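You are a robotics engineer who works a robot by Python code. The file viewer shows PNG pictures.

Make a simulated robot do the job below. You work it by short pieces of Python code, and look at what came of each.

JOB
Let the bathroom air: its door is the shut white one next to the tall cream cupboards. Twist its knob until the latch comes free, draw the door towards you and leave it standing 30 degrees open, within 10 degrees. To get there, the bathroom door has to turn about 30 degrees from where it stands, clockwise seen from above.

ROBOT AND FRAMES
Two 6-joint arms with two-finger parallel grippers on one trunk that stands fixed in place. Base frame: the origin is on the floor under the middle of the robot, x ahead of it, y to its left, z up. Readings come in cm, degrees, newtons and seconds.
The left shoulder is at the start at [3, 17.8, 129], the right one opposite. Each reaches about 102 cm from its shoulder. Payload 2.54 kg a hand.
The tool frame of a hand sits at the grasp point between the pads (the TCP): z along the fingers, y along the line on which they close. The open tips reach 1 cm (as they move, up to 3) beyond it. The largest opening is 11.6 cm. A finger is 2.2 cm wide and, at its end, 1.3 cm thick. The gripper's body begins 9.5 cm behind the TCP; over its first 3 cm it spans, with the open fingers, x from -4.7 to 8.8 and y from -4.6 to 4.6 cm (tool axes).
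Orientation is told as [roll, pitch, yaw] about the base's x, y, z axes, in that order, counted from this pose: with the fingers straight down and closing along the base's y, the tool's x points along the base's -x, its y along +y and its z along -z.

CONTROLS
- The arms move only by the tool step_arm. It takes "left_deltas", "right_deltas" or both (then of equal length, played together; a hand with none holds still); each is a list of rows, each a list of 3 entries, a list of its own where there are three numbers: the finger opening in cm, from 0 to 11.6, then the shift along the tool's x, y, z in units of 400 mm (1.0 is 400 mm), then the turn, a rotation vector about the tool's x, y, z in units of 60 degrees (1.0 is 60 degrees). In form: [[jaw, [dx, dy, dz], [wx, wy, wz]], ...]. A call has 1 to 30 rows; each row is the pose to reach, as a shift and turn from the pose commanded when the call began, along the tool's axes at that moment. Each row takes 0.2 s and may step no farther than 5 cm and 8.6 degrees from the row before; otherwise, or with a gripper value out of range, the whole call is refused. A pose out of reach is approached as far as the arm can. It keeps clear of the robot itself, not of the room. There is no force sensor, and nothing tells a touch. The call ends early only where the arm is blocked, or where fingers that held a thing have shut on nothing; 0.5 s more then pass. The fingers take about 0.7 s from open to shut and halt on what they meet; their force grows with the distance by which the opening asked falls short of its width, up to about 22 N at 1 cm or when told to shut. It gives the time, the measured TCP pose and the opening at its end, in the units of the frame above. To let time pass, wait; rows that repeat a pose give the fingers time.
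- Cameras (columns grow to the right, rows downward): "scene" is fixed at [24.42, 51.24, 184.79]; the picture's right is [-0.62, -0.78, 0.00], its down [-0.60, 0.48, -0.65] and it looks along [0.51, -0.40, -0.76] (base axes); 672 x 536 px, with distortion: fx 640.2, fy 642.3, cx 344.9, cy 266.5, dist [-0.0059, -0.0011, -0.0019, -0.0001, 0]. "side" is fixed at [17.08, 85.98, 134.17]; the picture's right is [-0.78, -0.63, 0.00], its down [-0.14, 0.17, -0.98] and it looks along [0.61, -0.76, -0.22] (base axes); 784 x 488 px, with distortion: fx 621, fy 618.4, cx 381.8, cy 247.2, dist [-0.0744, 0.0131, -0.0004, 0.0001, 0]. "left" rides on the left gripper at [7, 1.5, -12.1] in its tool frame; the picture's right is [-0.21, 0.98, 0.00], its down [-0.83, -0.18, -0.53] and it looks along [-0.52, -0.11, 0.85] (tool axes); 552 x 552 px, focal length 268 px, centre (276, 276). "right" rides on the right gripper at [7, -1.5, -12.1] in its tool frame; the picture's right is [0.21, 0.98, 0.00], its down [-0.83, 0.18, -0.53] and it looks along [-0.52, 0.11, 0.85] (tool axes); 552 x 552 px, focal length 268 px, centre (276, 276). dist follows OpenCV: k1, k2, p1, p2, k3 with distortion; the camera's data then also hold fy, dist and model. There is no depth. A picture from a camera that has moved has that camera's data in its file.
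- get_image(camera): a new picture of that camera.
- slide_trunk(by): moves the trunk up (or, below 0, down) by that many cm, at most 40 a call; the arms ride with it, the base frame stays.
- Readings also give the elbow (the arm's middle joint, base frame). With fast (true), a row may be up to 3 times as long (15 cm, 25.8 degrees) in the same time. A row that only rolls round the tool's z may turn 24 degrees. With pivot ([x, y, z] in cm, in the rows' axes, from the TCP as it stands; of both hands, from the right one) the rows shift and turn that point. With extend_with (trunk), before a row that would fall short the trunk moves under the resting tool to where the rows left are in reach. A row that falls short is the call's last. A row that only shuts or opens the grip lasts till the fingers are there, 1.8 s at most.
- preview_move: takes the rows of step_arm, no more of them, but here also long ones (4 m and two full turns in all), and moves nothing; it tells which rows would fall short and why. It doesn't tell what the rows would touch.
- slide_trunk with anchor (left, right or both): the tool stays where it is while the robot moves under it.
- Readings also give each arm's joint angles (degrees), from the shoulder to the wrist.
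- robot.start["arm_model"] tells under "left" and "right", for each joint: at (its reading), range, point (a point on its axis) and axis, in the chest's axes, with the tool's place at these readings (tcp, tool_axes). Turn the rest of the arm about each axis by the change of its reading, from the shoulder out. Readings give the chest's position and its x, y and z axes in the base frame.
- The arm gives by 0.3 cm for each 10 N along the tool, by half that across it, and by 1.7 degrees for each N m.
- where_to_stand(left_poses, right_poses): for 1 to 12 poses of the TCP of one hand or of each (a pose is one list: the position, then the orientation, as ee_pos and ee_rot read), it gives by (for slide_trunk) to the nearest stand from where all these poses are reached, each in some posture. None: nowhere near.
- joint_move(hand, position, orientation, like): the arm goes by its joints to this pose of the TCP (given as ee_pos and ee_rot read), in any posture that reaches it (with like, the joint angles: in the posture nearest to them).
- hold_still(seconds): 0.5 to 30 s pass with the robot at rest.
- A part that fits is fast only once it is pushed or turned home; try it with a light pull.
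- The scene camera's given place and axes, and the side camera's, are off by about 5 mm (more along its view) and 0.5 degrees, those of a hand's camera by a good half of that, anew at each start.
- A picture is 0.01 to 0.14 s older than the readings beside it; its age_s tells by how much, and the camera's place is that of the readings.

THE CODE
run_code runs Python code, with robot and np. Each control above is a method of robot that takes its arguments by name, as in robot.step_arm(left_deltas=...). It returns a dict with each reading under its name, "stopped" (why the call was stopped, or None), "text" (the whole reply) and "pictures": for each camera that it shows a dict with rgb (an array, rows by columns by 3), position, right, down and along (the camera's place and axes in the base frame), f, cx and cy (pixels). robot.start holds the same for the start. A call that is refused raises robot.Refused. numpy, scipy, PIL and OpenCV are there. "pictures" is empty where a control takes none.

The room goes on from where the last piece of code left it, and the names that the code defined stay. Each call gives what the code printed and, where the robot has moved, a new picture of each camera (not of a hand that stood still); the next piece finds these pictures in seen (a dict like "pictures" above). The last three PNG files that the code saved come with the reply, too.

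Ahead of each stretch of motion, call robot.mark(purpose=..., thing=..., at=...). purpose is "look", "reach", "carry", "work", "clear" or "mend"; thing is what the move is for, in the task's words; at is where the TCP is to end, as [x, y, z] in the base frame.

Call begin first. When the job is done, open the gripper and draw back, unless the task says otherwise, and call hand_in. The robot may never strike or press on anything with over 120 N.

Request:
begin()

```text
The code runs in /workdir/runs/start0.
time_s: 0.0
left_ee_pos: [41.69, 23.67, 118.24]
left_ee_rot: [0.0, 0.0, 0.1]
left_grip_width: 11.57
left_joint angles: [8.6, 6.5, 0.0, 130.4, 0.0, 89.9, -8.6]
left_elbow: [6.99, 18.41, 164.06]
right_ee_pos: [50.66, -15.09, 124.61]
right_ee_rot: [0.0, 0.1, 0.0]
right_grip_width: 11.61
right_joint angles: [-3.3, 13.0, 0.0, 115.7, 0.0, 89.9, 3.3]
right_elbow: [11.03, -17.34, 163.3]
trunk travel left (down, up): [-33.8, 20.2]
chest position: [0.25, -0.02, 128.97]
chest axes: [[1.0, 0.0, -0.0023], [0.0, 1.0, -0.0002], [0.0023, 0.0002, 1.0]]
at 0 s; pictures: scene, right, left, side
```

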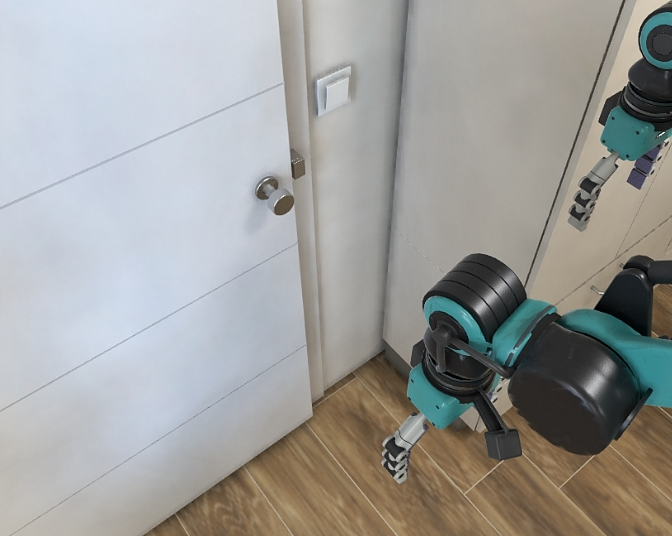

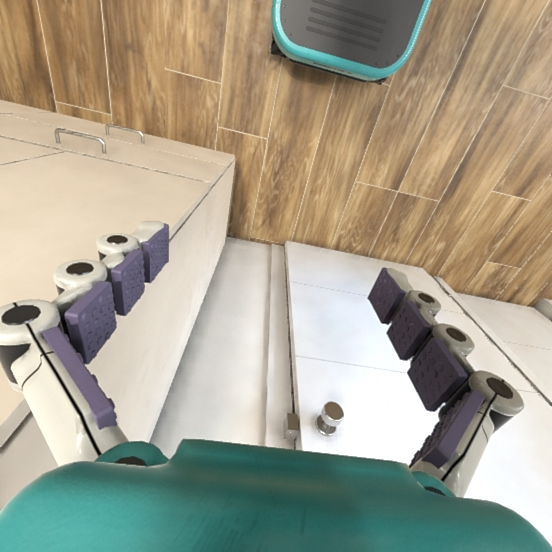

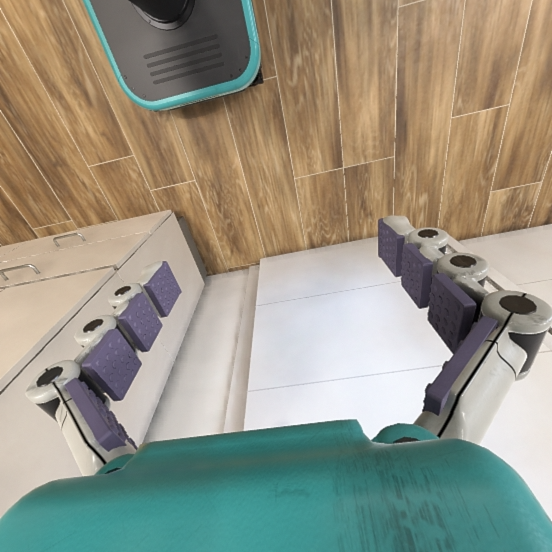

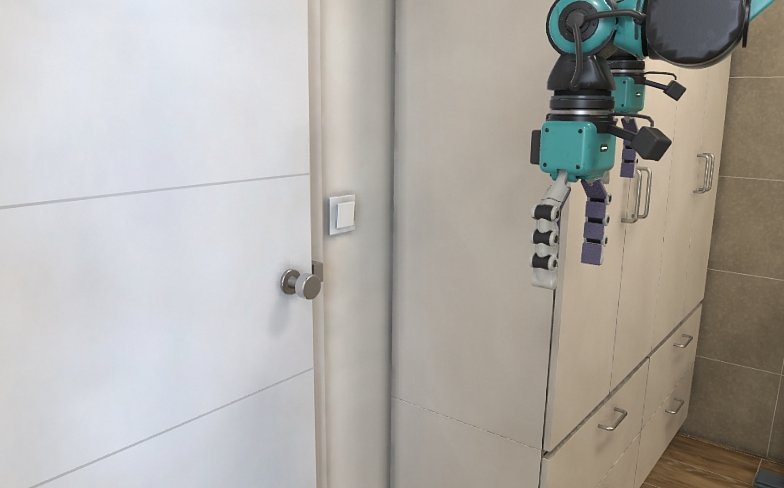

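```python
import numpy as np, cv2, json
from PIL import Image
S=robot.start
print(S.keys())
for k,p in S['pictures'].items():
    print(k,{a:(b if a!='rgb' else b.shape) for a,b in p.items()})
print(json.dumps(S['arm_model'],default=lambda o:np.array(o).tolist()))
def crop(p,box,s,name):
    im=Image.fromarray(p['rgb']).crop(box); im=im.resize((im.width*s,im.height*s),Image.BICUBIC); im.save(name)
P=S['pictures']
crop(P['scene'],(230,130,330,240),8,'a.png')
crop(P['side'],(260,240,350,320),10,'b.png')
crop(P['right'],(270,380,370,460),9,'c.png')
```

```text
dict_keys(['stopped', 'text', 'time_s', 'left_ee_pos', 'left_ee_rot', 'left_grip_width', 'left_joint angles', 'left_elbow', 'right_ee_pos', 'right_ee_rot', 'right_grip_width', 'right_joint angles', 'right_elbow', 'trunk travel left (down, up)', 'chest position', 'chest axes', 'pictures', 'arm_model'])
scene {'position': array([ 24.42,  51.24, 184.79]), 'right': array([-0.6224, -0.7827,  0.    ]), 'down': array([-0.5979,  0.4755, -0.6453]), 'along': array([ 0.5051, -0.4016, -0.7639]), 'f': 640.2, 'cx': 344.9, 'cy': 266.5, 'fy': 642.3, 'dist': array([-0.0059, -0.0011, -0.0019, -0.0001,  0.    ]), 'model': 'radial', 'age_s': 0.13, 'rgb': (536, 672, 3)}
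right {'position': array([ 43.62, -16.45, 136.62]), 'right': array([-2.154e-01,  9.765e-01,  4.000e-04]), 'down': array([0.8262, 0.182 , 0.5332]), 'along': array([ 0.5206,  0.1151, -0.8461]), 'f': 267.5, 'cx': 276.0, 'cy': 276.0, 'age_s': 0.101, 'rgb': (552, 552, 3)}
left {'position': array([ 34.61,  25.22, 130.47]), 'right': array([2.148e-01, 9.766e-01, 1.000e-04]), 'down': array([ 0.8255, -0.1817,  0.5344]), 'along': array([ 0.5219, -0.1147, -0.8453]), 'f': 267.5, 'cx': 276.0, 'cy': 276.0, 'age_s': 0.115, 'rgb': (552, 552, 3)}
side {'position': array([ 17.08,  85.98, 134.17]), 'right': array([-0.7765, -0.6301,  0.    ]), 'down': array([-0.1392,  0.1715, -0.9753]), 'along': array([ 0.6146, -0.7573, -0.2209]), 'f': 621.0, 'cx': 381.8, 'cy': 247.2, 'fy': 618.4, 'dist': array([-0.0744,  0.0131, -0.0004,  0.0001,  0.    ]), 'model': 'radial', 'age_s': 0.124, 'rgb': (488, 784, 3)}
{"left": {"at": [8.6, 6.49, 0.0, 130.44, 0.0, 89.9, -8.59], "range": [[-129.0, 129.0], [-52.0, 84.0], [0.0, 0.0], [28.0, 167.0], [-164.0, 164.0], [-115.0, 115.0], [-172.0, 172.0]], "point": [[2.74, 17.79, -16.23], [2.7, 17.78, 0.14], [3.86, 17.96, 10.68], [6.57, 18.37, 35.28], [31.18, 22.09, 14.17], [41.07, 23.59, 14.2], [41.1, 23.59, 7.7]], "axis": [[-0.0023, -0.0002, 1.0], [0.0, 0.0, 0.0], [0.0, 0.0, 0.0], [0.0, 0.0, 0.0], [-0.9888, -0.1495, -0.0023], [-0.1495, 0.9888, -0.0001], [-0.004, -0.0005, 1.0]], "slides": [false, false, false, false, false, false, false], "tcp": [41.17, 23.6, -10.3], "tool_axes": [[-1.0, -0.0001, -0.004], [-0.0001, 1.0, 0.0005], [0.004, 0.0005, -1.0]]}, "right": {"at": [-3.28, 13.02, 0.0, 115.69, -0.01, 89.92, 3.28], "range": [[-129.0, 129.0], [-52.0, 84.0], [0.0, 0.0], [28.0, 167.0], [-164.0, 164.0], [-115.0, 115.0], [-172.0, 172.0]], "point": [[2.74, -17.84, -16.24], [2.7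, -17.84, 0.13], [5.06, -17.71, 10.47], [10.57, -17.39, 34.6], [39.97, -15.71, 20.52], [49.95, -15.13, 20.55], [49.98, -15.13, 14.05]], "axis": [[0.0023, 0.0002, -1.0], [0.0, 0.0, 0.0], [0.0, 0.0, 0.0], [0.0, 0.0, 0.0], [0.9984, 0.0572, 0.0023], [-0.0572, 0.9984, -0.0001], [0.0038, 0.0002, -1.0]], "slides": [false, false, false, false, false, false, false], "tcp": [50.05, -15.13, -3.95], "tool_axes": [[-1.0, 0.0, -0.0038], [0.0, 1.0, 0.0002], [0.0038, 0.0002, -1.0]]}}
at 0 s; pictures: a.png, b.png, c.png
```

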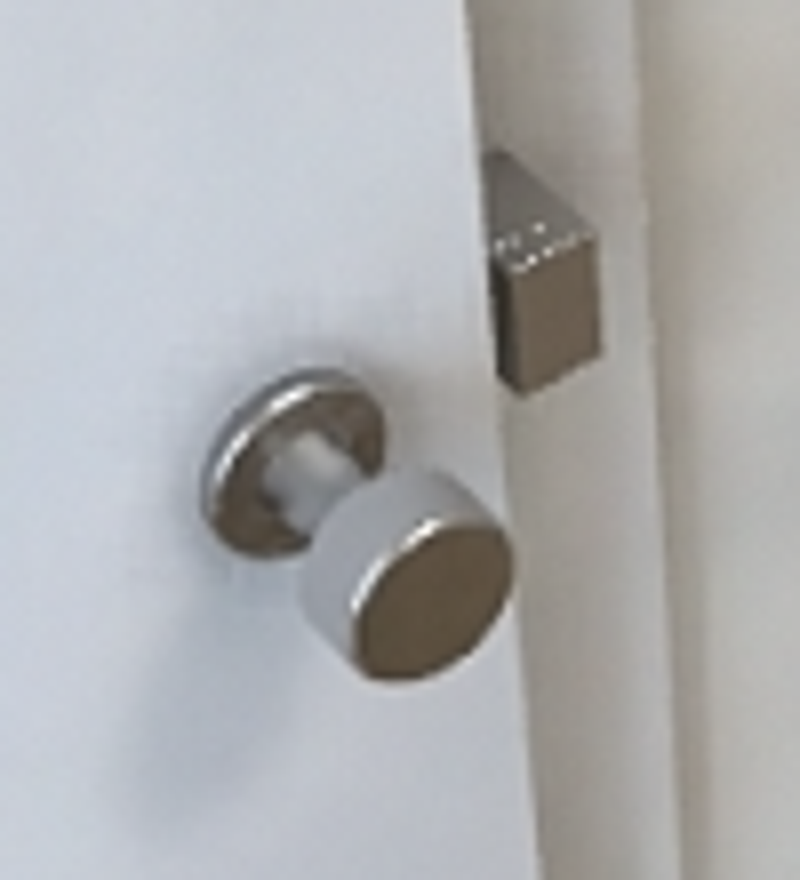

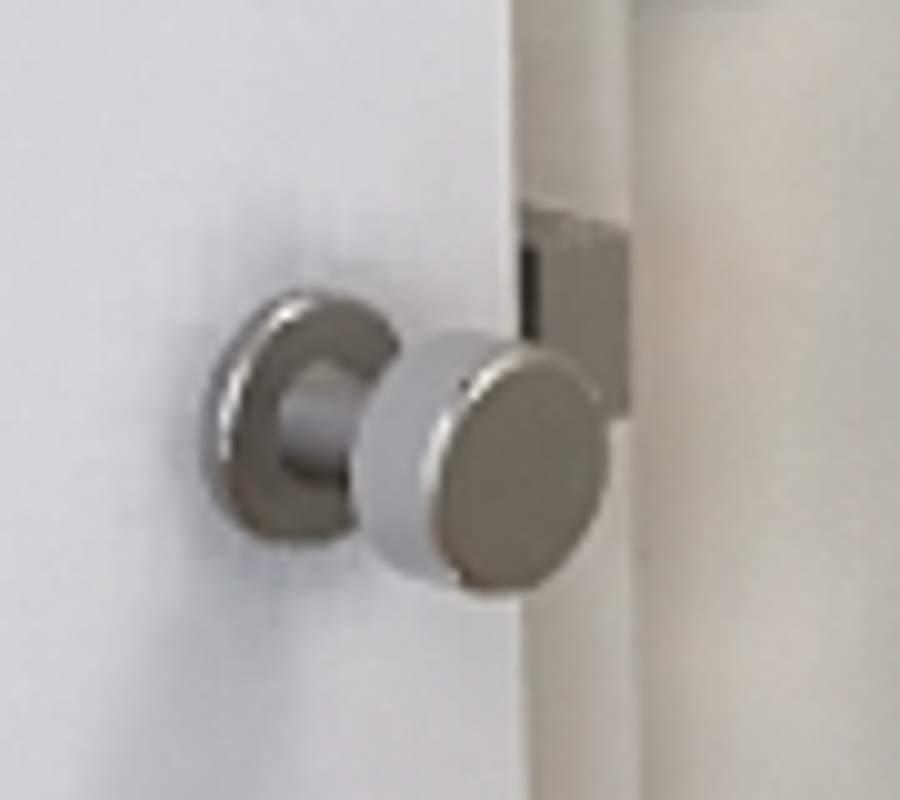

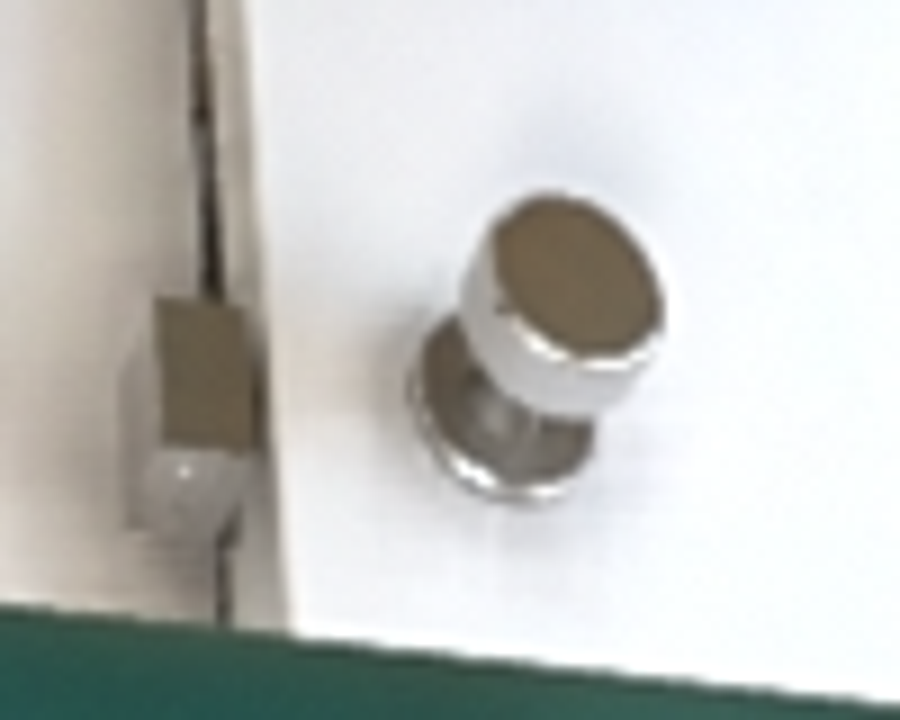

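```python
def ray(p,u,v):
    fx=p['f']; fy=p.get('fy',fx)
    if 'dist' in p:
        K=np.array([[fx,0,p['cx']],[0,fy,p['cy']],[0,0,1]])
        x,y=cv2.undistortPoints(np.array([[[u,v]]],float),K,np.array(p['dist'],float))[0,0]
    else: x,y=(u-p['cx'])/fx,(v-p['cy'])/fy
    d=np.array(p['right'])*x+np.array(p['down'])*y+np.array(p['along'])
    return np.array(p['position'],float),d/np.linalg.norm(d)
def proj(p,X):
    X=np.atleast_2d(np.array(X,float))-p['position']
    c=np.stack([X@p['right'],X@p['down'],X@p['along']],1)
    fx=p['f']; fy=p.get('fy',fx)
    K=np.array([[fx,0,p['cx']],[0,fy,p['cy']],[0,0,1]])
    return cv2.projectPoints(c,np.zeros(3),np.zeros(3),K,np.array(p.get('dist',np.zeros(5)),float))[0][:,0]
def tri(rs):
    A=sum(np.eye(3)-np.outer(d,d) for o,d in rs); b=sum((np.eye(3)-np.outer(d,d))@o for o,d in rs)
    X=np.linalg.solve(A,b)
    return X.round(2),[round(float(np.linalg.norm(np.cross(X-o,d))),2) for o,d in rs]
def onz(p,u,v,z=0):
    o,d=ray(p,u,v); return (o+d*(z-o[2])/d[2]).round(2)
sc,sd,rt,lf=P['scene'],P['side'],P['right'],P['left']
def f(box,s,x,y): return (box[0]+x/s-.5,box[1]+y/s-.5)
A=lambda x,y:ray(sc,*f((230,130),8,x,y)); B=lambda x,y:ray(sd,*f((260,240),10,x,y)); C=lambda x,y:ray(rt,*f((270,380),9,x,y))
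print('face',tri([A(433,601),B(520,473),C(577,277)]),tri([A(433,601),B(520,473)]))
print('rose',tri([A(297,470),B(315,420),C(507,402)]))
print('keep top front right',tri([A(597,236),B(630,235),C(163,447)]))
print('door bottom corner',tri([ray(sc,312.5,417),ray(rt,285,241),ray(lf,260,258)]))
for n,p,pts in [('sc',sc,[(312.5,417),(230,475),(146,534)]),('rt',rt,[(285,241),(350,254),(422,268),(436,277),(537,305)]),('lf',lf,[(260,258),(320,247.5),(378,237)])]:
    for q in pts: print(n,q,onz(p,*q,z=0),onz(p,*q,z=1))
crop(rt,(380,230,552,400),6,'a.png')
crop(lf,(380,190,552,360),6,'b.png')
crop(sc,(0,0,672,536),2,'c.png')
```

```text
face (array([ 97.06,   8.11, 102.02]), [0.8, 0.52, 0.45]) (array([ 98.75,   6.65, 100.86]), [0.09, 0.09])
rose (array([102.63,   8.11, 102.06]), [0.77, 0.54, 0.43])
keep top front right (array([103.19,  -1.06, 103.9 ]), [0.78, 0.6, 0.44])
door bottom corner (array([102.68,   1.55,   1.63]), [1.0, 0.67, 1.57])
sc (312.5, 417) [104.42   0.7    0.  ] [103.99   0.98   1.  ]
sc (230, 475) [104.56  31.12   0.  ] [104.12  31.23   1.  ]
sc (146, 534) [104.67  58.61   0.  ] [104.23  58.57   1.  ]
rt (285, 241) [104.07   2.07   0.  ] [103.63   1.93   1.  ]
rt (350, 254) [103.97  40.4    0.  ] [103.53  39.98   1.  ]
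rt (422, 268) [103.59  85.42   0.  ] [103.15  84.68   1.  ]
rt (436, 277) [107.55  96.85   0.  ] [107.08  96.03   1.  ]
rt (537, 305) [112.98 172.14   0.  ] [112.47 170.76   1.  ]
lf (260, 258) [101.75   1.4    0.  ] [101.24   1.58   1.  ]
lf (320, 247.5) [102.47  34.66   0.  ] [101.95  34.59   1.  ]
lf (378, 237) [102.94  65.38   0.  ] [102.41  65.07   1.  ]
at 0 s; pictures: a.png, b.png, c.png
```

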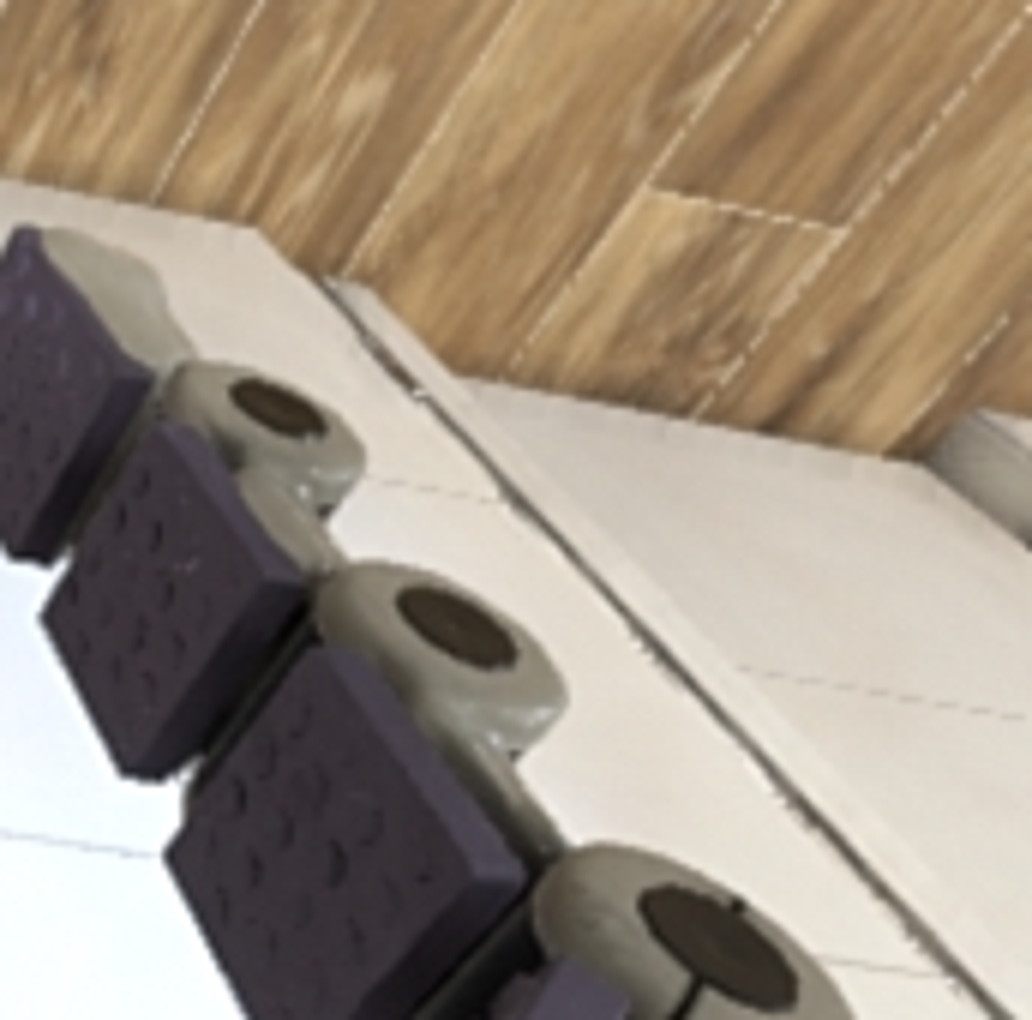

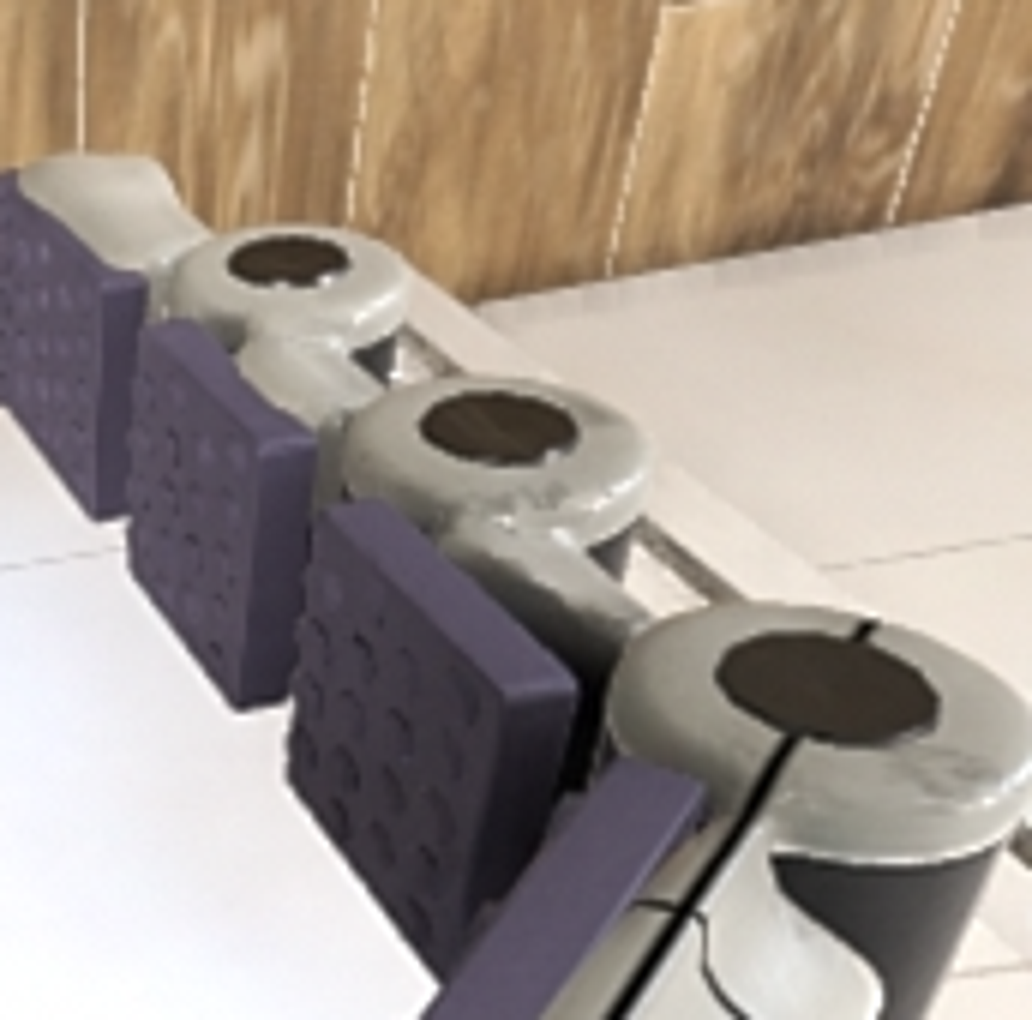

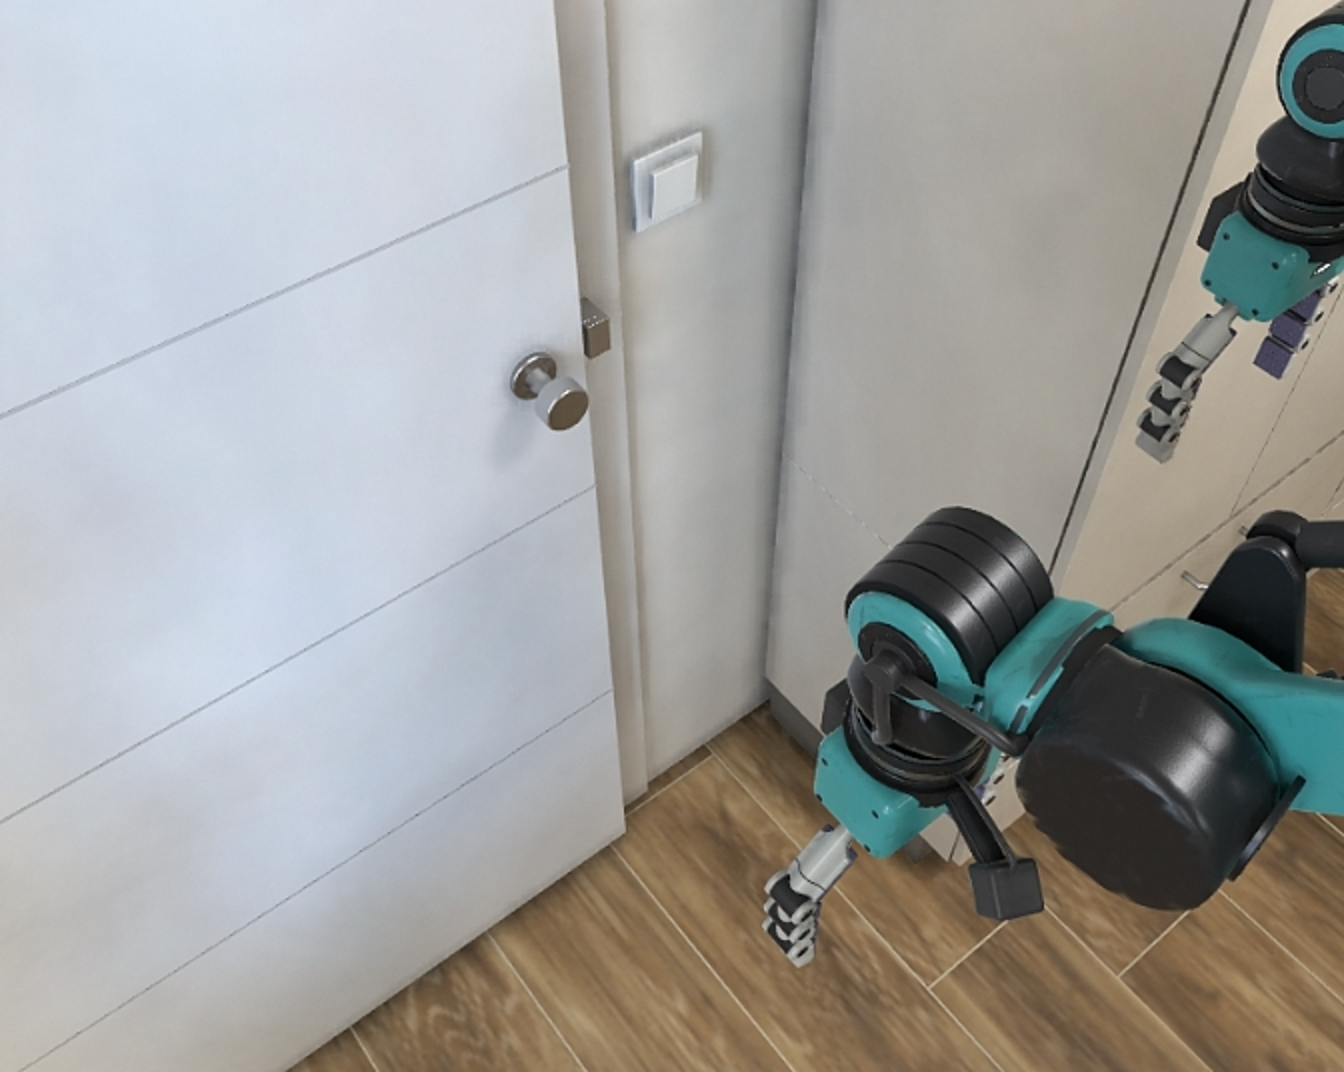

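```python
from scipy.spatial.transform import Rotation as Ro, Slerp
R00=np.diag([-1.,1,-1])
def Rof(rpy): return Ro.from_euler('xyz',rpy,degrees=True).as_matrix()@R00
def rpy(R): return Ro.from_matrix(R@R00.T).as_euler('xyz',degrees=True)
Rx=lambda a:Ro.from_euler('x',a,degrees=True).as_matrix()
Ry=lambda a:Ro.from_euler('y',a,degrees=True).as_matrix()
Rz=lambda a:Ro.from_euler('z',a,degrees=True).as_matrix()
RF=Ry(-90)@R00
print(RF.round(2))
print('cupboard corner bottom',tri([ray(rt,235,155),ray(lf,172,210),ray(sc,477,431)]))
print('cupb handle',tri([ray(rt,104,143),ray(lf,35,267)]))
print('switch',tri([ray(sc,337,93),ray(sd,345,214)]))
K0=np.array([97.06,8.11,102.02])
print('knob dia',24.8/618*((K0-sd['position'])@sd['along']))
H=np.array([104,85,0.])
def doorpose(a,phi,G,H=H):
    return H+Rz(-a)@(G-H), Rz(-a)@Rx(phi)@RF
G=K0+[1,0,0]
poses=[]
for a,phi in [(0,-1),(0,-60),(0,-90),(10,-60),(20,-60),(30,-60),(30,-1)]:
    p,R=doorpose(a,phi,G); poses.append([*p.round(2).tolist(),*rpy(R).round(2).tolist()])
print(poses)
try:
    print(robot.where_to_stand(left_poses=poses)['text'])
except Exception as e: print(e)
crop(lf,(470,260,552,380),8,'b.png')
crop(rt,(410,255,552,410),7,'a.png')
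```

```text
[[-0.  0.  1.]
 [ 0.  1.  0.]
 [-1.  0. -0.]]
cupboard corner bottom (array([ 64.24, -29.73,  12.68]), [0.12, 1.42, 1.51])
cupb handle (array([ 61.22, -60.54,  55.53]), [0.51, 0.51])
switch (array([108.55, -13.76, 111.13]), [0.06, 0.06])
knob dia 4.624060082847897
[[98.06, 8.11, 102.02, -90.0, -89.0, 90.0], [98.06, 8.11, 102.02, -90.0, -30.0, 90.0], [98.06, 8.11, 102.02, -90.0, 0.0, 90.0], [84.8, 10.31, 102.02, -90.0, -30.0, 80.0], [72.12, 14.78, 102.02, -90.0, -30.0, 70.0], [60.41, 21.38, 102.02, -90.0, -30.0, 60.0], [60.41, 21.38, 102.02, -90.0, -89.0, 60.0]]
by: -30.0
at 0 s; pictures: scene, side, b.png, a.png
```

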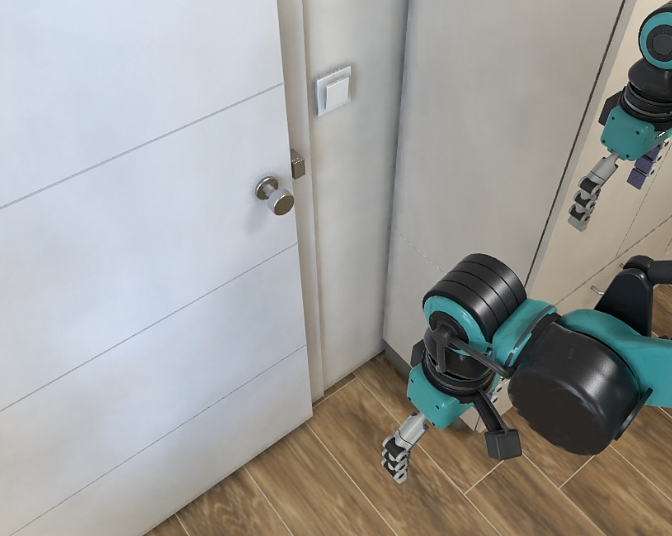

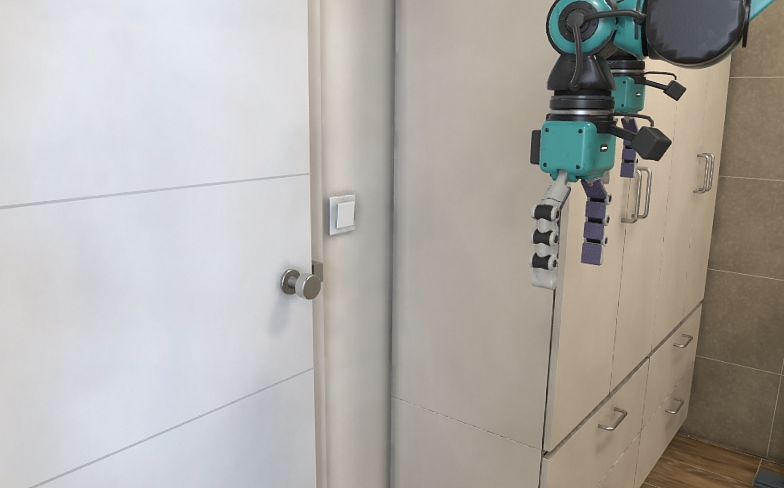

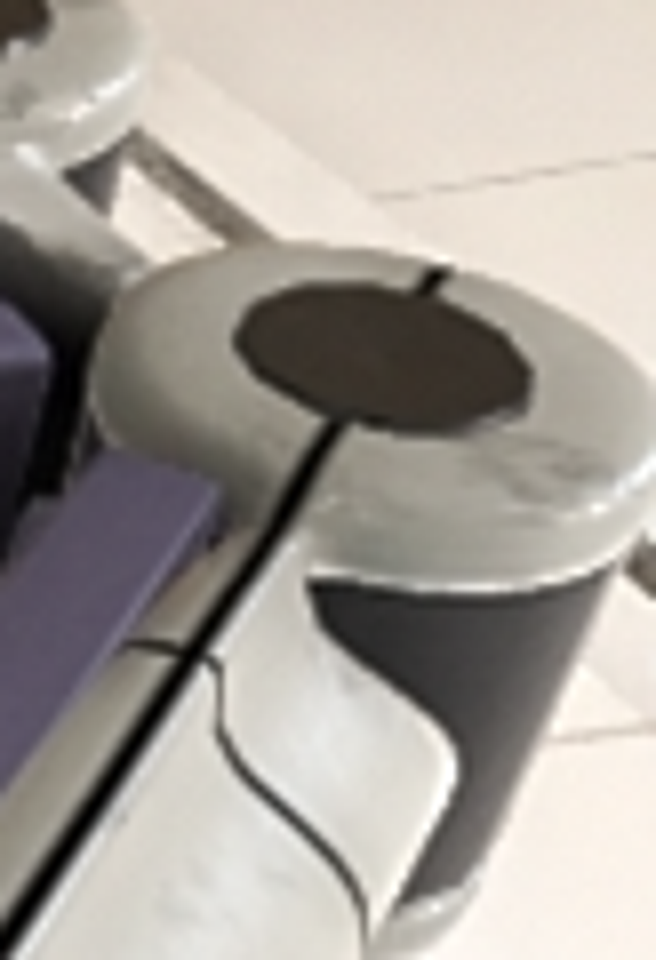

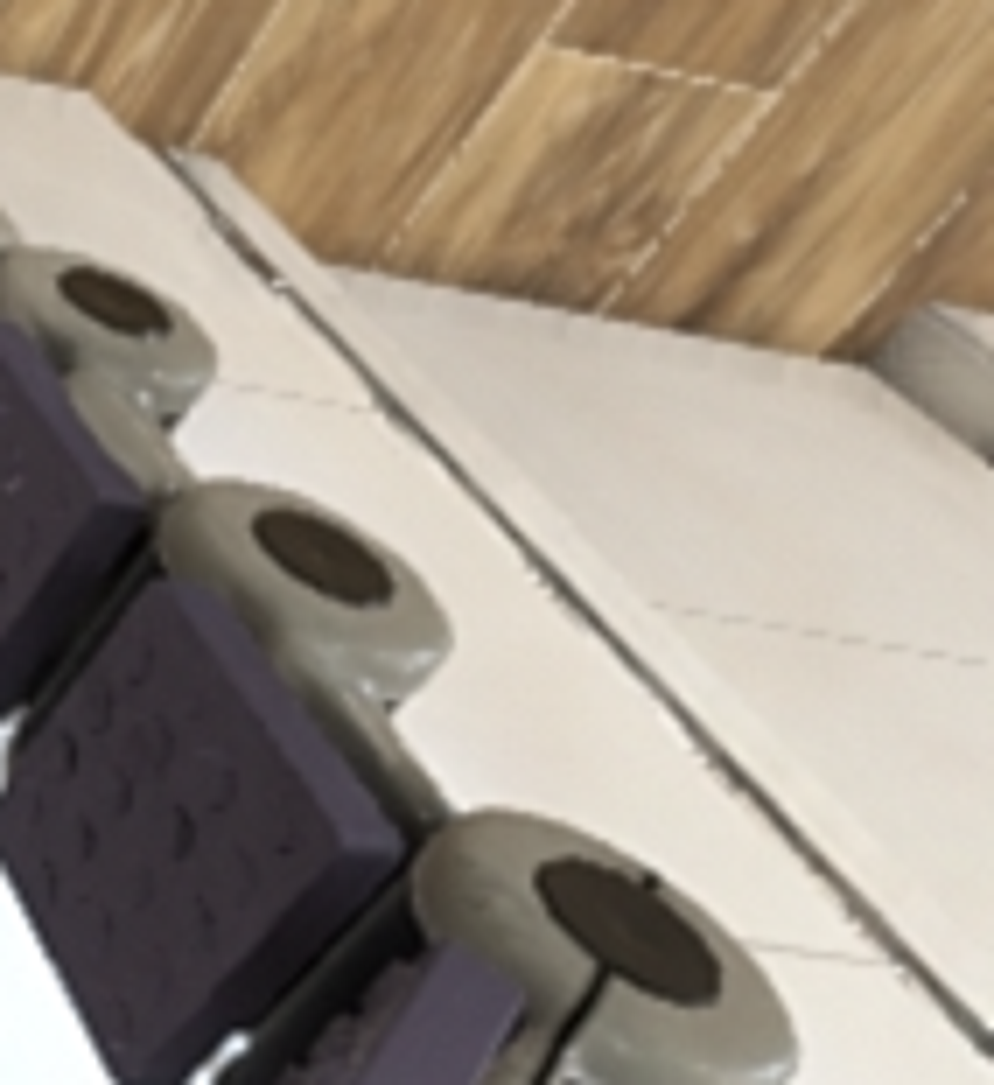

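```python
for q in poses+[[86,8.1,102,-90,-80,90],[50,27,102,-90,-80,60]]:
    print(q,robot.where_to_stand(left_poses=[q])['text'])
M=S['arm_model']['left']; pt=np.array(M['point'])
L1=np.linalg.norm(pt[3]-pt[1]);L2=np.linalg.norm(pt[4]-pt[3]);L3=np.linalg.norm(pt[5]-pt[4]);L4=np.linalg.norm(M['tcp']-pt[5]);print(L1,L2,L3,L4)
def ik(p,R,zs,sgn=1):
    sh=np.array([2.95,17.76,zs+.14]); w=p-R[:,2]*L4-sh
    q1=np.degrees(np.arctan2(w[1],w[0])); h=np.hypot(*w[:2])-L3; d=np.hypot(h,w[2]); e=np.degrees(np.arctan2(w[2],h))
    al=np.degrees(np.arccos((L1**2+d*d-L2**2)/(2*L1*d)));be=np.degrees(np.arccos((L2**2+d*d-L1**2)/(2*L2*d)))
    a,b,c=Ro.from_matrix(Rz(-q1)@R@RF.T).as_euler('XYX',degrees=True)
    return np.array([q1,90-e-al,0,90-e+be,-a,b,-c]).round(1)
def fk(q,zs):
    sh=np.array([2.95,17.76,zs+.14]); r=np.radians(q)
    w=sh+Rz(q[0])@np.array([L1*np.sin(r[1])+L2*np.sin(r[3])+L3,0,L1*np.cos(r[1])+L2*np.cos(r[3])])
    R=Rz(q[0])@Rx(-q[4])@Ry(q[5])@Rx(-q[6])@RF
    return w+R[:,2]*L4,R
print(ik(np.array(S['left_ee_pos']),Rof(S['left_ee_rot']),128.97))
for zs in (109,104,99):
    for q in poses: print(zs,ik(np.array(q[:3]),Rof(q[3:]),zs))
```

```text
[98.06, 8.11, 102.02, -90.0, -89.0, 90.0] by: -20.0
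[98.06, 8.11, 102.02, -90.0, -30.0, 90.0] by: -20.0
[98.06, 8.11, 102.02, -90.0, 0.0, 90.0] by: -20.0
[84.8, 10.31, 102.02, -90.0, -30.0, 80.0] by: -10.0
[72.12, 14.78, 102.02, -90.0, -30.0, 70.0] by: -20.0
[60.41, 21.38, 102.02, -90.0, -30.0, 60.0] by: -30.0
[60.41, 21.38, 102.02, -90.0, -89.0, 60.0] by: -30.0
[86, 8.1, 102, -90, -80, 90] by: -10.0
[50, 27, 102, -90, -80, 60] by: -30.0
35.35738395300196 32.63621607968669 10.003149504031219 24.500206121581915
[  8.7   7.4   0.  131.    0.   90.   -8.6]
109 [ -7.8  72.8   0.  122.6 -90.    7.8  91. ]
109 [ -7.8  72.8   0.  122.6 -90.    7.8 150. ]
109 [ -7.8  72.8   0.  122.6 -90.    7.8 180. ]
109 [ -3.2  56.    0.  145.5  90.    6.8 -30. ]
109 [  6.7  47.6   0.  161.5  90.   26.7 -30. ]
109 [ 23.6  44.6   0.  171.7  90.   53.6 -30. ]
109 [ 23.6  44.6   0.  171.7  90.   53.6 -89. ]
104 [ -7.8  67.4   0.  118.7 -90.    7.8  91. ]
104 [ -7.8  67.4   0.  118.7 -90.    7.8 150. ]
104 [ -7.8  67.4   0.  118.7 -90.    7.8 180. ]
104 [ -3.2  49.5   0.  140.2  90.    6.8 -30. ]
104 [  6.7  39.3   0.  154.5  90.   26.7 -30. ]
104 [ 23.6  34.6   0.  163.1  90.   53.6 -30. ]
104 [ 23.6  34.6   0.  163.1  90.   53.6 -89. ]
99 [ -7.8  62.8   0.  114.  -90.    7.8  91. ]
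99 [ -7.8  62.8   0.  114.  -90.    7.8 150. ]
99 [ -7.8  62.8   0.  114.  -90.    7.8 180. ]
99 [ -3.2  43.6   0.  134.1  90.    6.8 -30. ]
99 [  6.7  31.6   0.  146.6  90.   26.7 -30. ]
99 [ 23.6  25.    0.  153.4  90.   53.6 -30. ]
99 [ 23.6  25.    0.  153.4  90.   53.6 -89. ]
at 0 s; pictures: scene, side
```

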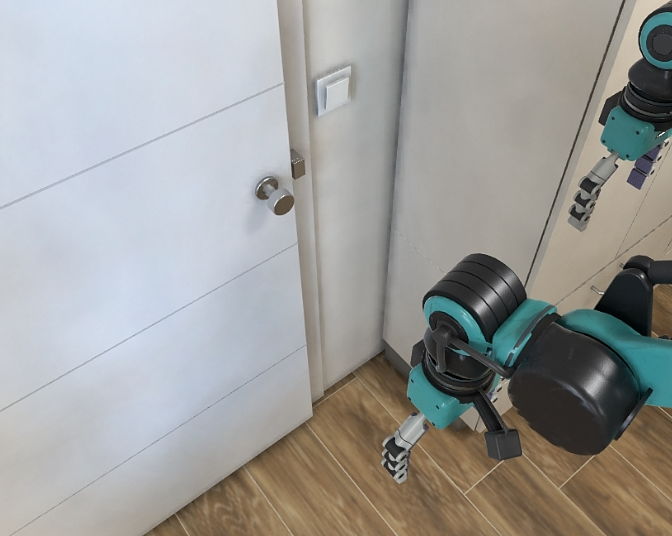

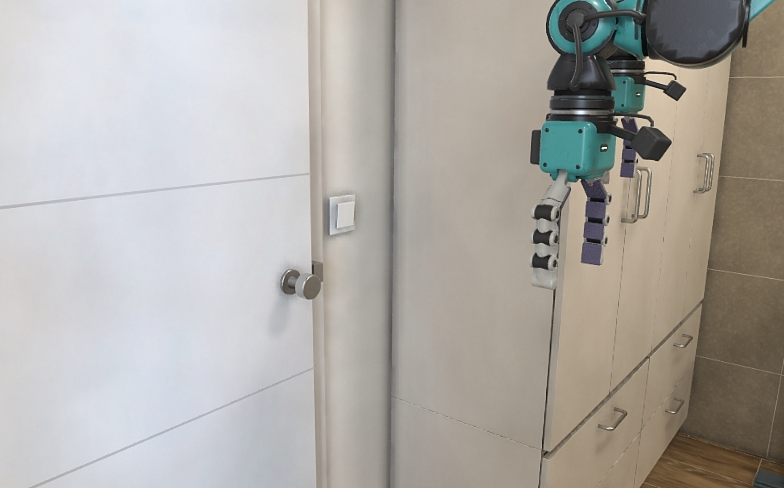

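```python
robot.mark(purpose="reach",thing="bathroom door knob",at=[88,8.1,102])
r=robot.slide_trunk(by=-30); print(r['text'])
cp=np.array(r['left_ee_pos']); cR=Rof(r['left_ee_rot'])
def rows(path,p0,R0):
    return [[float(j),(R0.T@(p-p0)/40).tolist(),(Ro.from_matrix(R0.T@R).as_rotvec(degrees=True)/60).tolist()] for j,p,R in path]
PHI=30
pre=np.array([88,8.1,102.]); Rg=Rx(PHI)@RF
sm=lambda t:t*t*(3-2*t)
N=20
sl=Slerp([0,1],Ro.from_matrix([cR,Rg]))
path=[(11.6-2.6*sm(i/N),cp+(pre-cp)*sm(i/N),sl(sm(i/N)).as_matrix()) for i in range(1,N+1)]
for j,p,R in path: print(p.round(1),ik(p,R,99))
print(robot.preview_move(left_deltas=rows(path,cp,cR))['text'])
full=path[1::2]+[(9,*doorpose(0,PHI,G)),(9,*doorpose(0,PHI-70,G)),(9,*doorpose(4,PHI-70,G))]+[(9,*doorpose(a,PHI-70*(1-min(1,(a-4)/14)),G)) for a in range(6,31,2)]
pv=robot.preview_move(left_deltas=rows(full,cp,cR)); print(pv['text'],pv.keys())
```

```text
time_s: 4.2
left_ee_pos: [41.67, 23.71, 88.31]
left_ee_rot: [0.0, 0.1, 0.1]
left_grip_width: 11.57
left_joint angles: [8.6, 6.5, 0.0, 130.4, 0.0, 90.0, -8.6]
left_elbow: [6.97, 18.4, 134.19]
right_ee_pos: [50.52, -15.08, 94.63]
right_ee_rot: [0.0, 0.1, 0.0]
right_grip_width: 11.61
right_joint angles: [-3.3, 13.0, 0.0, 115.6, 0.0, 90.0, 3.3]
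right_elbow: [10.91, -17.46, 133.44]
trunk travel left (down, up): [-3.8, 50.2]
chest position: [0.29, 0.01, 98.98]
chest axes: [[1.0, 0.0, -0.0024], [0.0, 1.0, -0.0002], [0.0024, 0.0002, 1.0]]
[42.  23.6 88.4] [ 8.400e+00  7.300e+00  0.000e+00  1.307e+02 -1.000e-01  8.940e+01
 -8.500e+00]
[43.  23.3 88.7] [  7.6   7.2   0.  130.2  -0.3  87.6  -8.2]
[44.5 22.8 89.1] [  6.4   7.    0.  129.4  -0.8  84.6  -7.7]
[46.5 22.1 89.7] [  4.8   7.    0.  128.5  -1.5  80.8  -7.1]
[48.9 21.3 90.4] [  3.    7.2   0.  127.8  -2.6  76.1  -6.3]
[51.7 20.3 91.3] [  1.1   7.8   0.  127.4  -4.   70.9  -5.5]
[54.7 19.3 92.2] [ -0.8   8.9   0.  127.3  -5.9  65.1  -4.5]
[58.  18.2 93.1] [ -2.7  10.7   0.  127.7  -8.3  59.1  -3.5]
[61.4 17.1 94.1] [ -4.4  13.    0.  128.4 -11.1  52.9  -2.3]
[64.8 15.9 95.2] [ -5.8  15.9   0.  129.5 -14.3  46.6  -0.8]
[68.3 14.7 96.2] [ -7.   19.4   0.  130.6 -18.1  40.3   0.9]
[71.7 13.6 97.2] [ -7.8  23.3   0.  131.6 -22.3  34.2   3.1]
[74.9 12.5 98.1] [ -8.4  27.5   0.  132.4 -27.3  28.5   6. ]
[78.  11.5 99. ] [ -8.8  31.7   0.  132.7 -33.4  23.1  10. ]
[80.8 10.5 99.9] [ -9.   35.8   0.  132.6 -41.   18.5  15.8]
[ 83.2   9.7 100.6] [ -9.1  39.7   0.  132.1 -50.7  14.6  23.9]
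[ 85.2   9.  101.2] [ -9.1  43.    0.  131.4 -62.8  11.8  34.7]
[ 86.7   8.5 101.6] [ -9.1  45.6   0.  130.6 -75.8  10.1  46.6]
[ 87.7   8.2 101.9] [ -9.1  47.3   0.  130.  -86.    9.3  56.3]
[ 88.    8.1 102. ] [ -9.1  47.9   0.  129.7 -90.    9.1  60. ]
every row is in reach
every row is in reach dict_keys(['stopped', 'text', 'every row is in reach', 'pictures'])
at 4 s; pictures: scene, right, left, side
```

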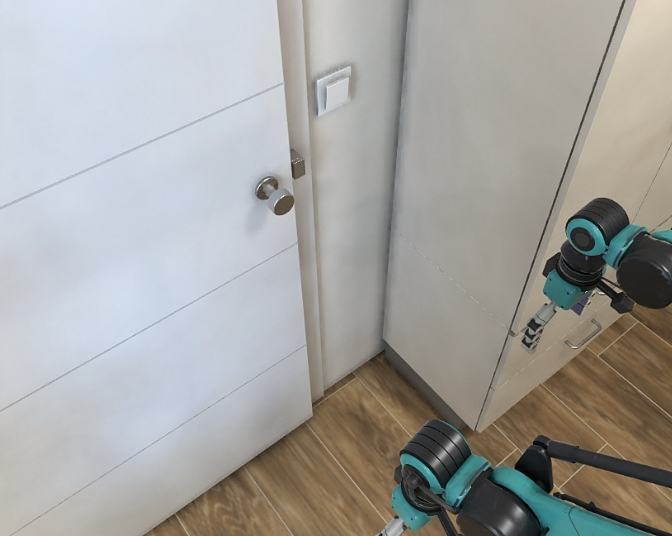

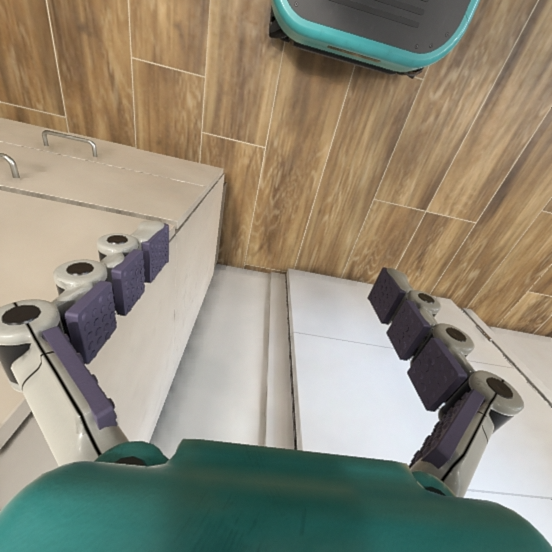

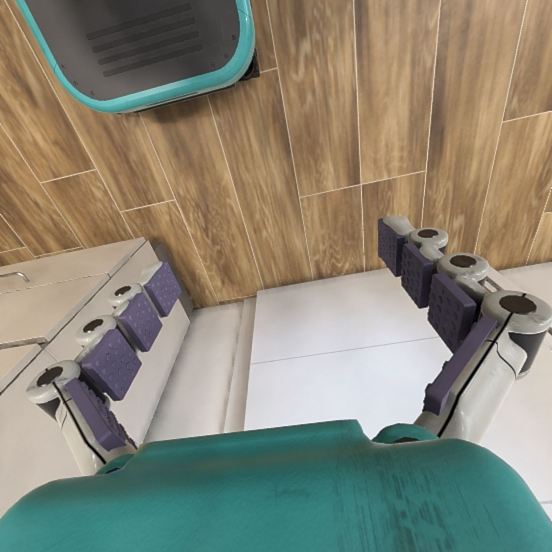

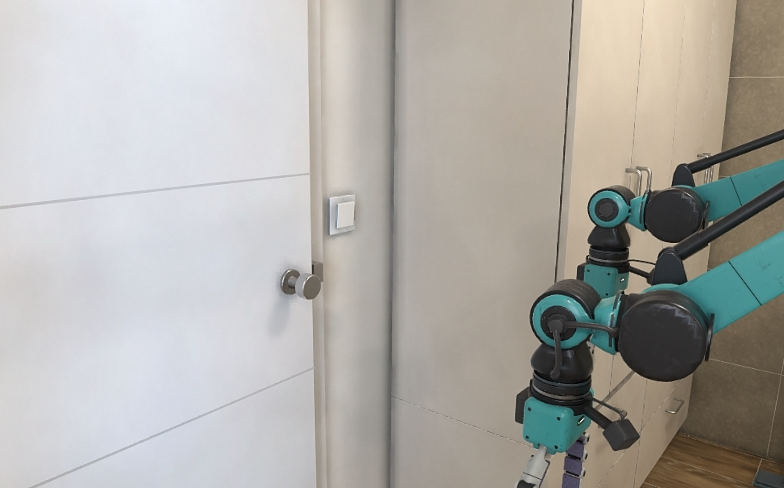

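```python
P1=dict(seen)
robot.mark(purpose="reach",thing="bathroom door knob",at=pre.tolist())
r=robot.step_arm(left_deltas=rows(path,cp,cR)); print(r['text'])
cp,cR=path[-1][1],path[-1][2]
print(rpy(cR))
crop(P1['right'],(425,280,552,400),8,'a.png')
```

```text
time_s: 9.5
left_ee_pos: [88.05, 7.87, 102.19]
left_ee_rot: [90.4, -60.0, -90.4]
left_grip_width: 9.11
left_joint angles: [-9.4, 46.7, 0.0, 129.5, -92.3, 9.3, 62.3]
left_elbow: [28.37, 13.78, 123.45]
right_ee_pos: [50.52, -15.25, 94.58]
right_ee_rot: [0.0, 0.1, 0.0]
right_grip_width: 11.61
right_joint angles: [-3.3, 12.9, 0.0, 115.7, 0.0, 89.9, 3.3]
right_elbow: [10.91, -17.46, 133.44]
left joints allow a turn about the tool's z of: [230.0, -110.0]
trunk travel left (down, up): [-3.8, 50.2]
chest position: [0.31, -0.08, 98.84]
chest axes: [[1.0, 0.0, -0.0033], [0.0, 1.0, 0.0002], [0.0033, -0.0002, 1.0]]
[ 90. -60. -90.]
at 10 s; pictures: scene, left, side, a.png
```

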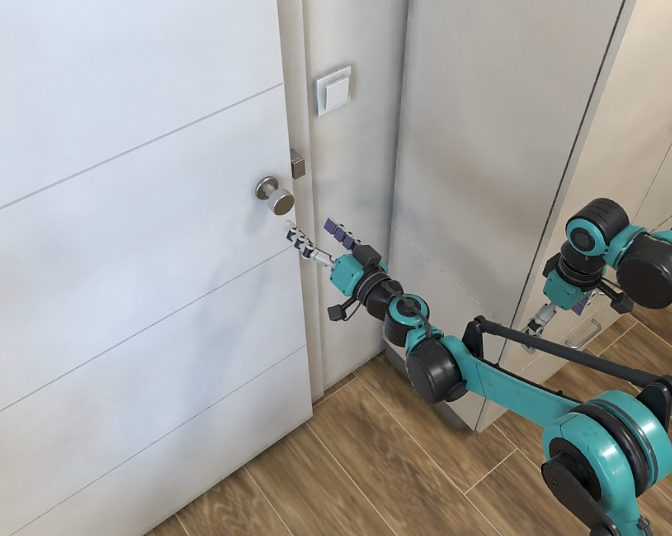

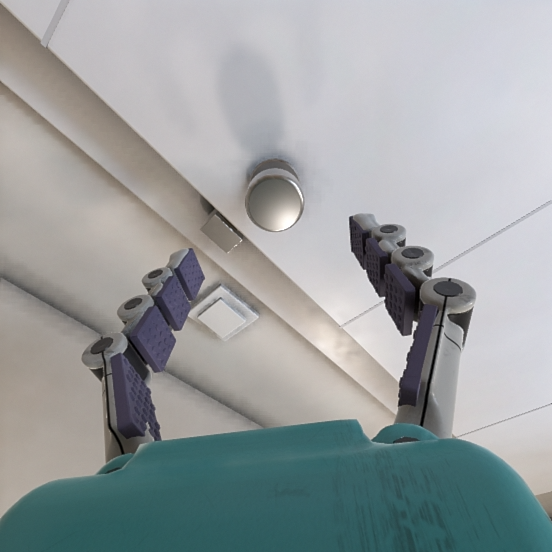

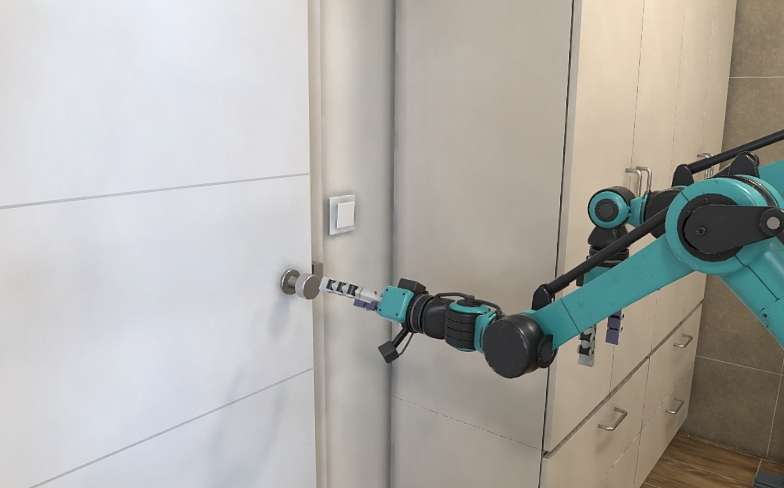

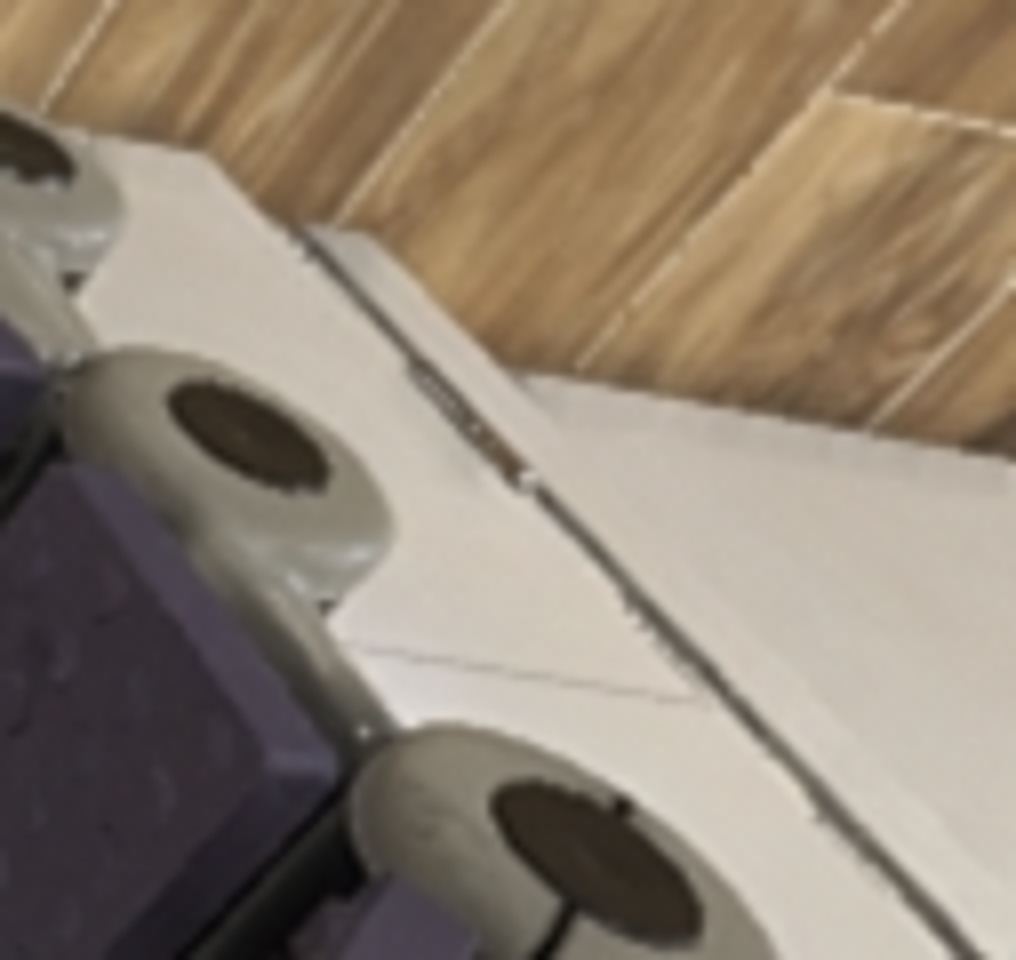

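```python
P2=dict(seen); l2=P2['left']
print({k:v for k,v in l2.items() if k!='rgb'})
def overlay(p,box,s,curves,name):
    im=np.array(Image.fromarray(p['rgb']).crop(box).resize(((box[2]-box[0])*s,(box[3]-box[1])*s),Image.BICUBIC))
    for c in curves:
        for u,v in proj(p,c): cv2.circle(im,(int((u+.5-box[0])*s),int((v+.5-box[1])*s)),2,(255,0,0),-1)
    Image.fromarray(im).save(name)
def circ(c,rad,a=0):
    t=np.linspace(0,2*np.pi,40); return c+(Rz(-a)@np.stack([0*t,np.cos(t),np.sin(t)])).T*rad
overlay(l2,(190,145,320,265),8,[circ(K0,2.3),[K0]],'a.png')
print('hinge corner',onz(P1['right'],*f((425,280),8,205,155),z=1),onz(P1['right'],287,269,z=1))
print(tri([ray(l2,274.5,203),A(433,601),B(520,473),C(577,277)]))
tcp=np.array(r['left_ee_pos']);Rm=Rof(r['left_ee_rot'])
fing=[[tcp+Rm@np.array([x,y*4.55,z]) for x in(-1.1,1.1) for z in (0,1,2)] for y in(-1,1)]
overlay(P2['scene'],(245,165,365,275),8,fing+[circ(K0,2.3)],'b.png')
overlay(P2['side'],(270,250,390,330),8,fing+[circ(K0,2.3)],'c.png')
```

```text
{'position': array([75.76, 12.73, 96.96]), 'right': array([-0.    ,  0.7391,  0.6736]), 'down': array([-0.5362, -0.5686,  0.624 ]), 'along': array([ 0.8441, -0.3611,  0.3963]), 'f': 267.5, 'cx': 276.0, 'cy': 276.0, 'age_s': 0.124}
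hinge corner [102.92  84.34   1.  ] [103.62   1.79   1.  ]
(array([ 97.16,   8.11, 101.91]), [0.16, 0.83, 0.43, 0.49])
at 10 s; pictures: a.png, b.png, c.png
```

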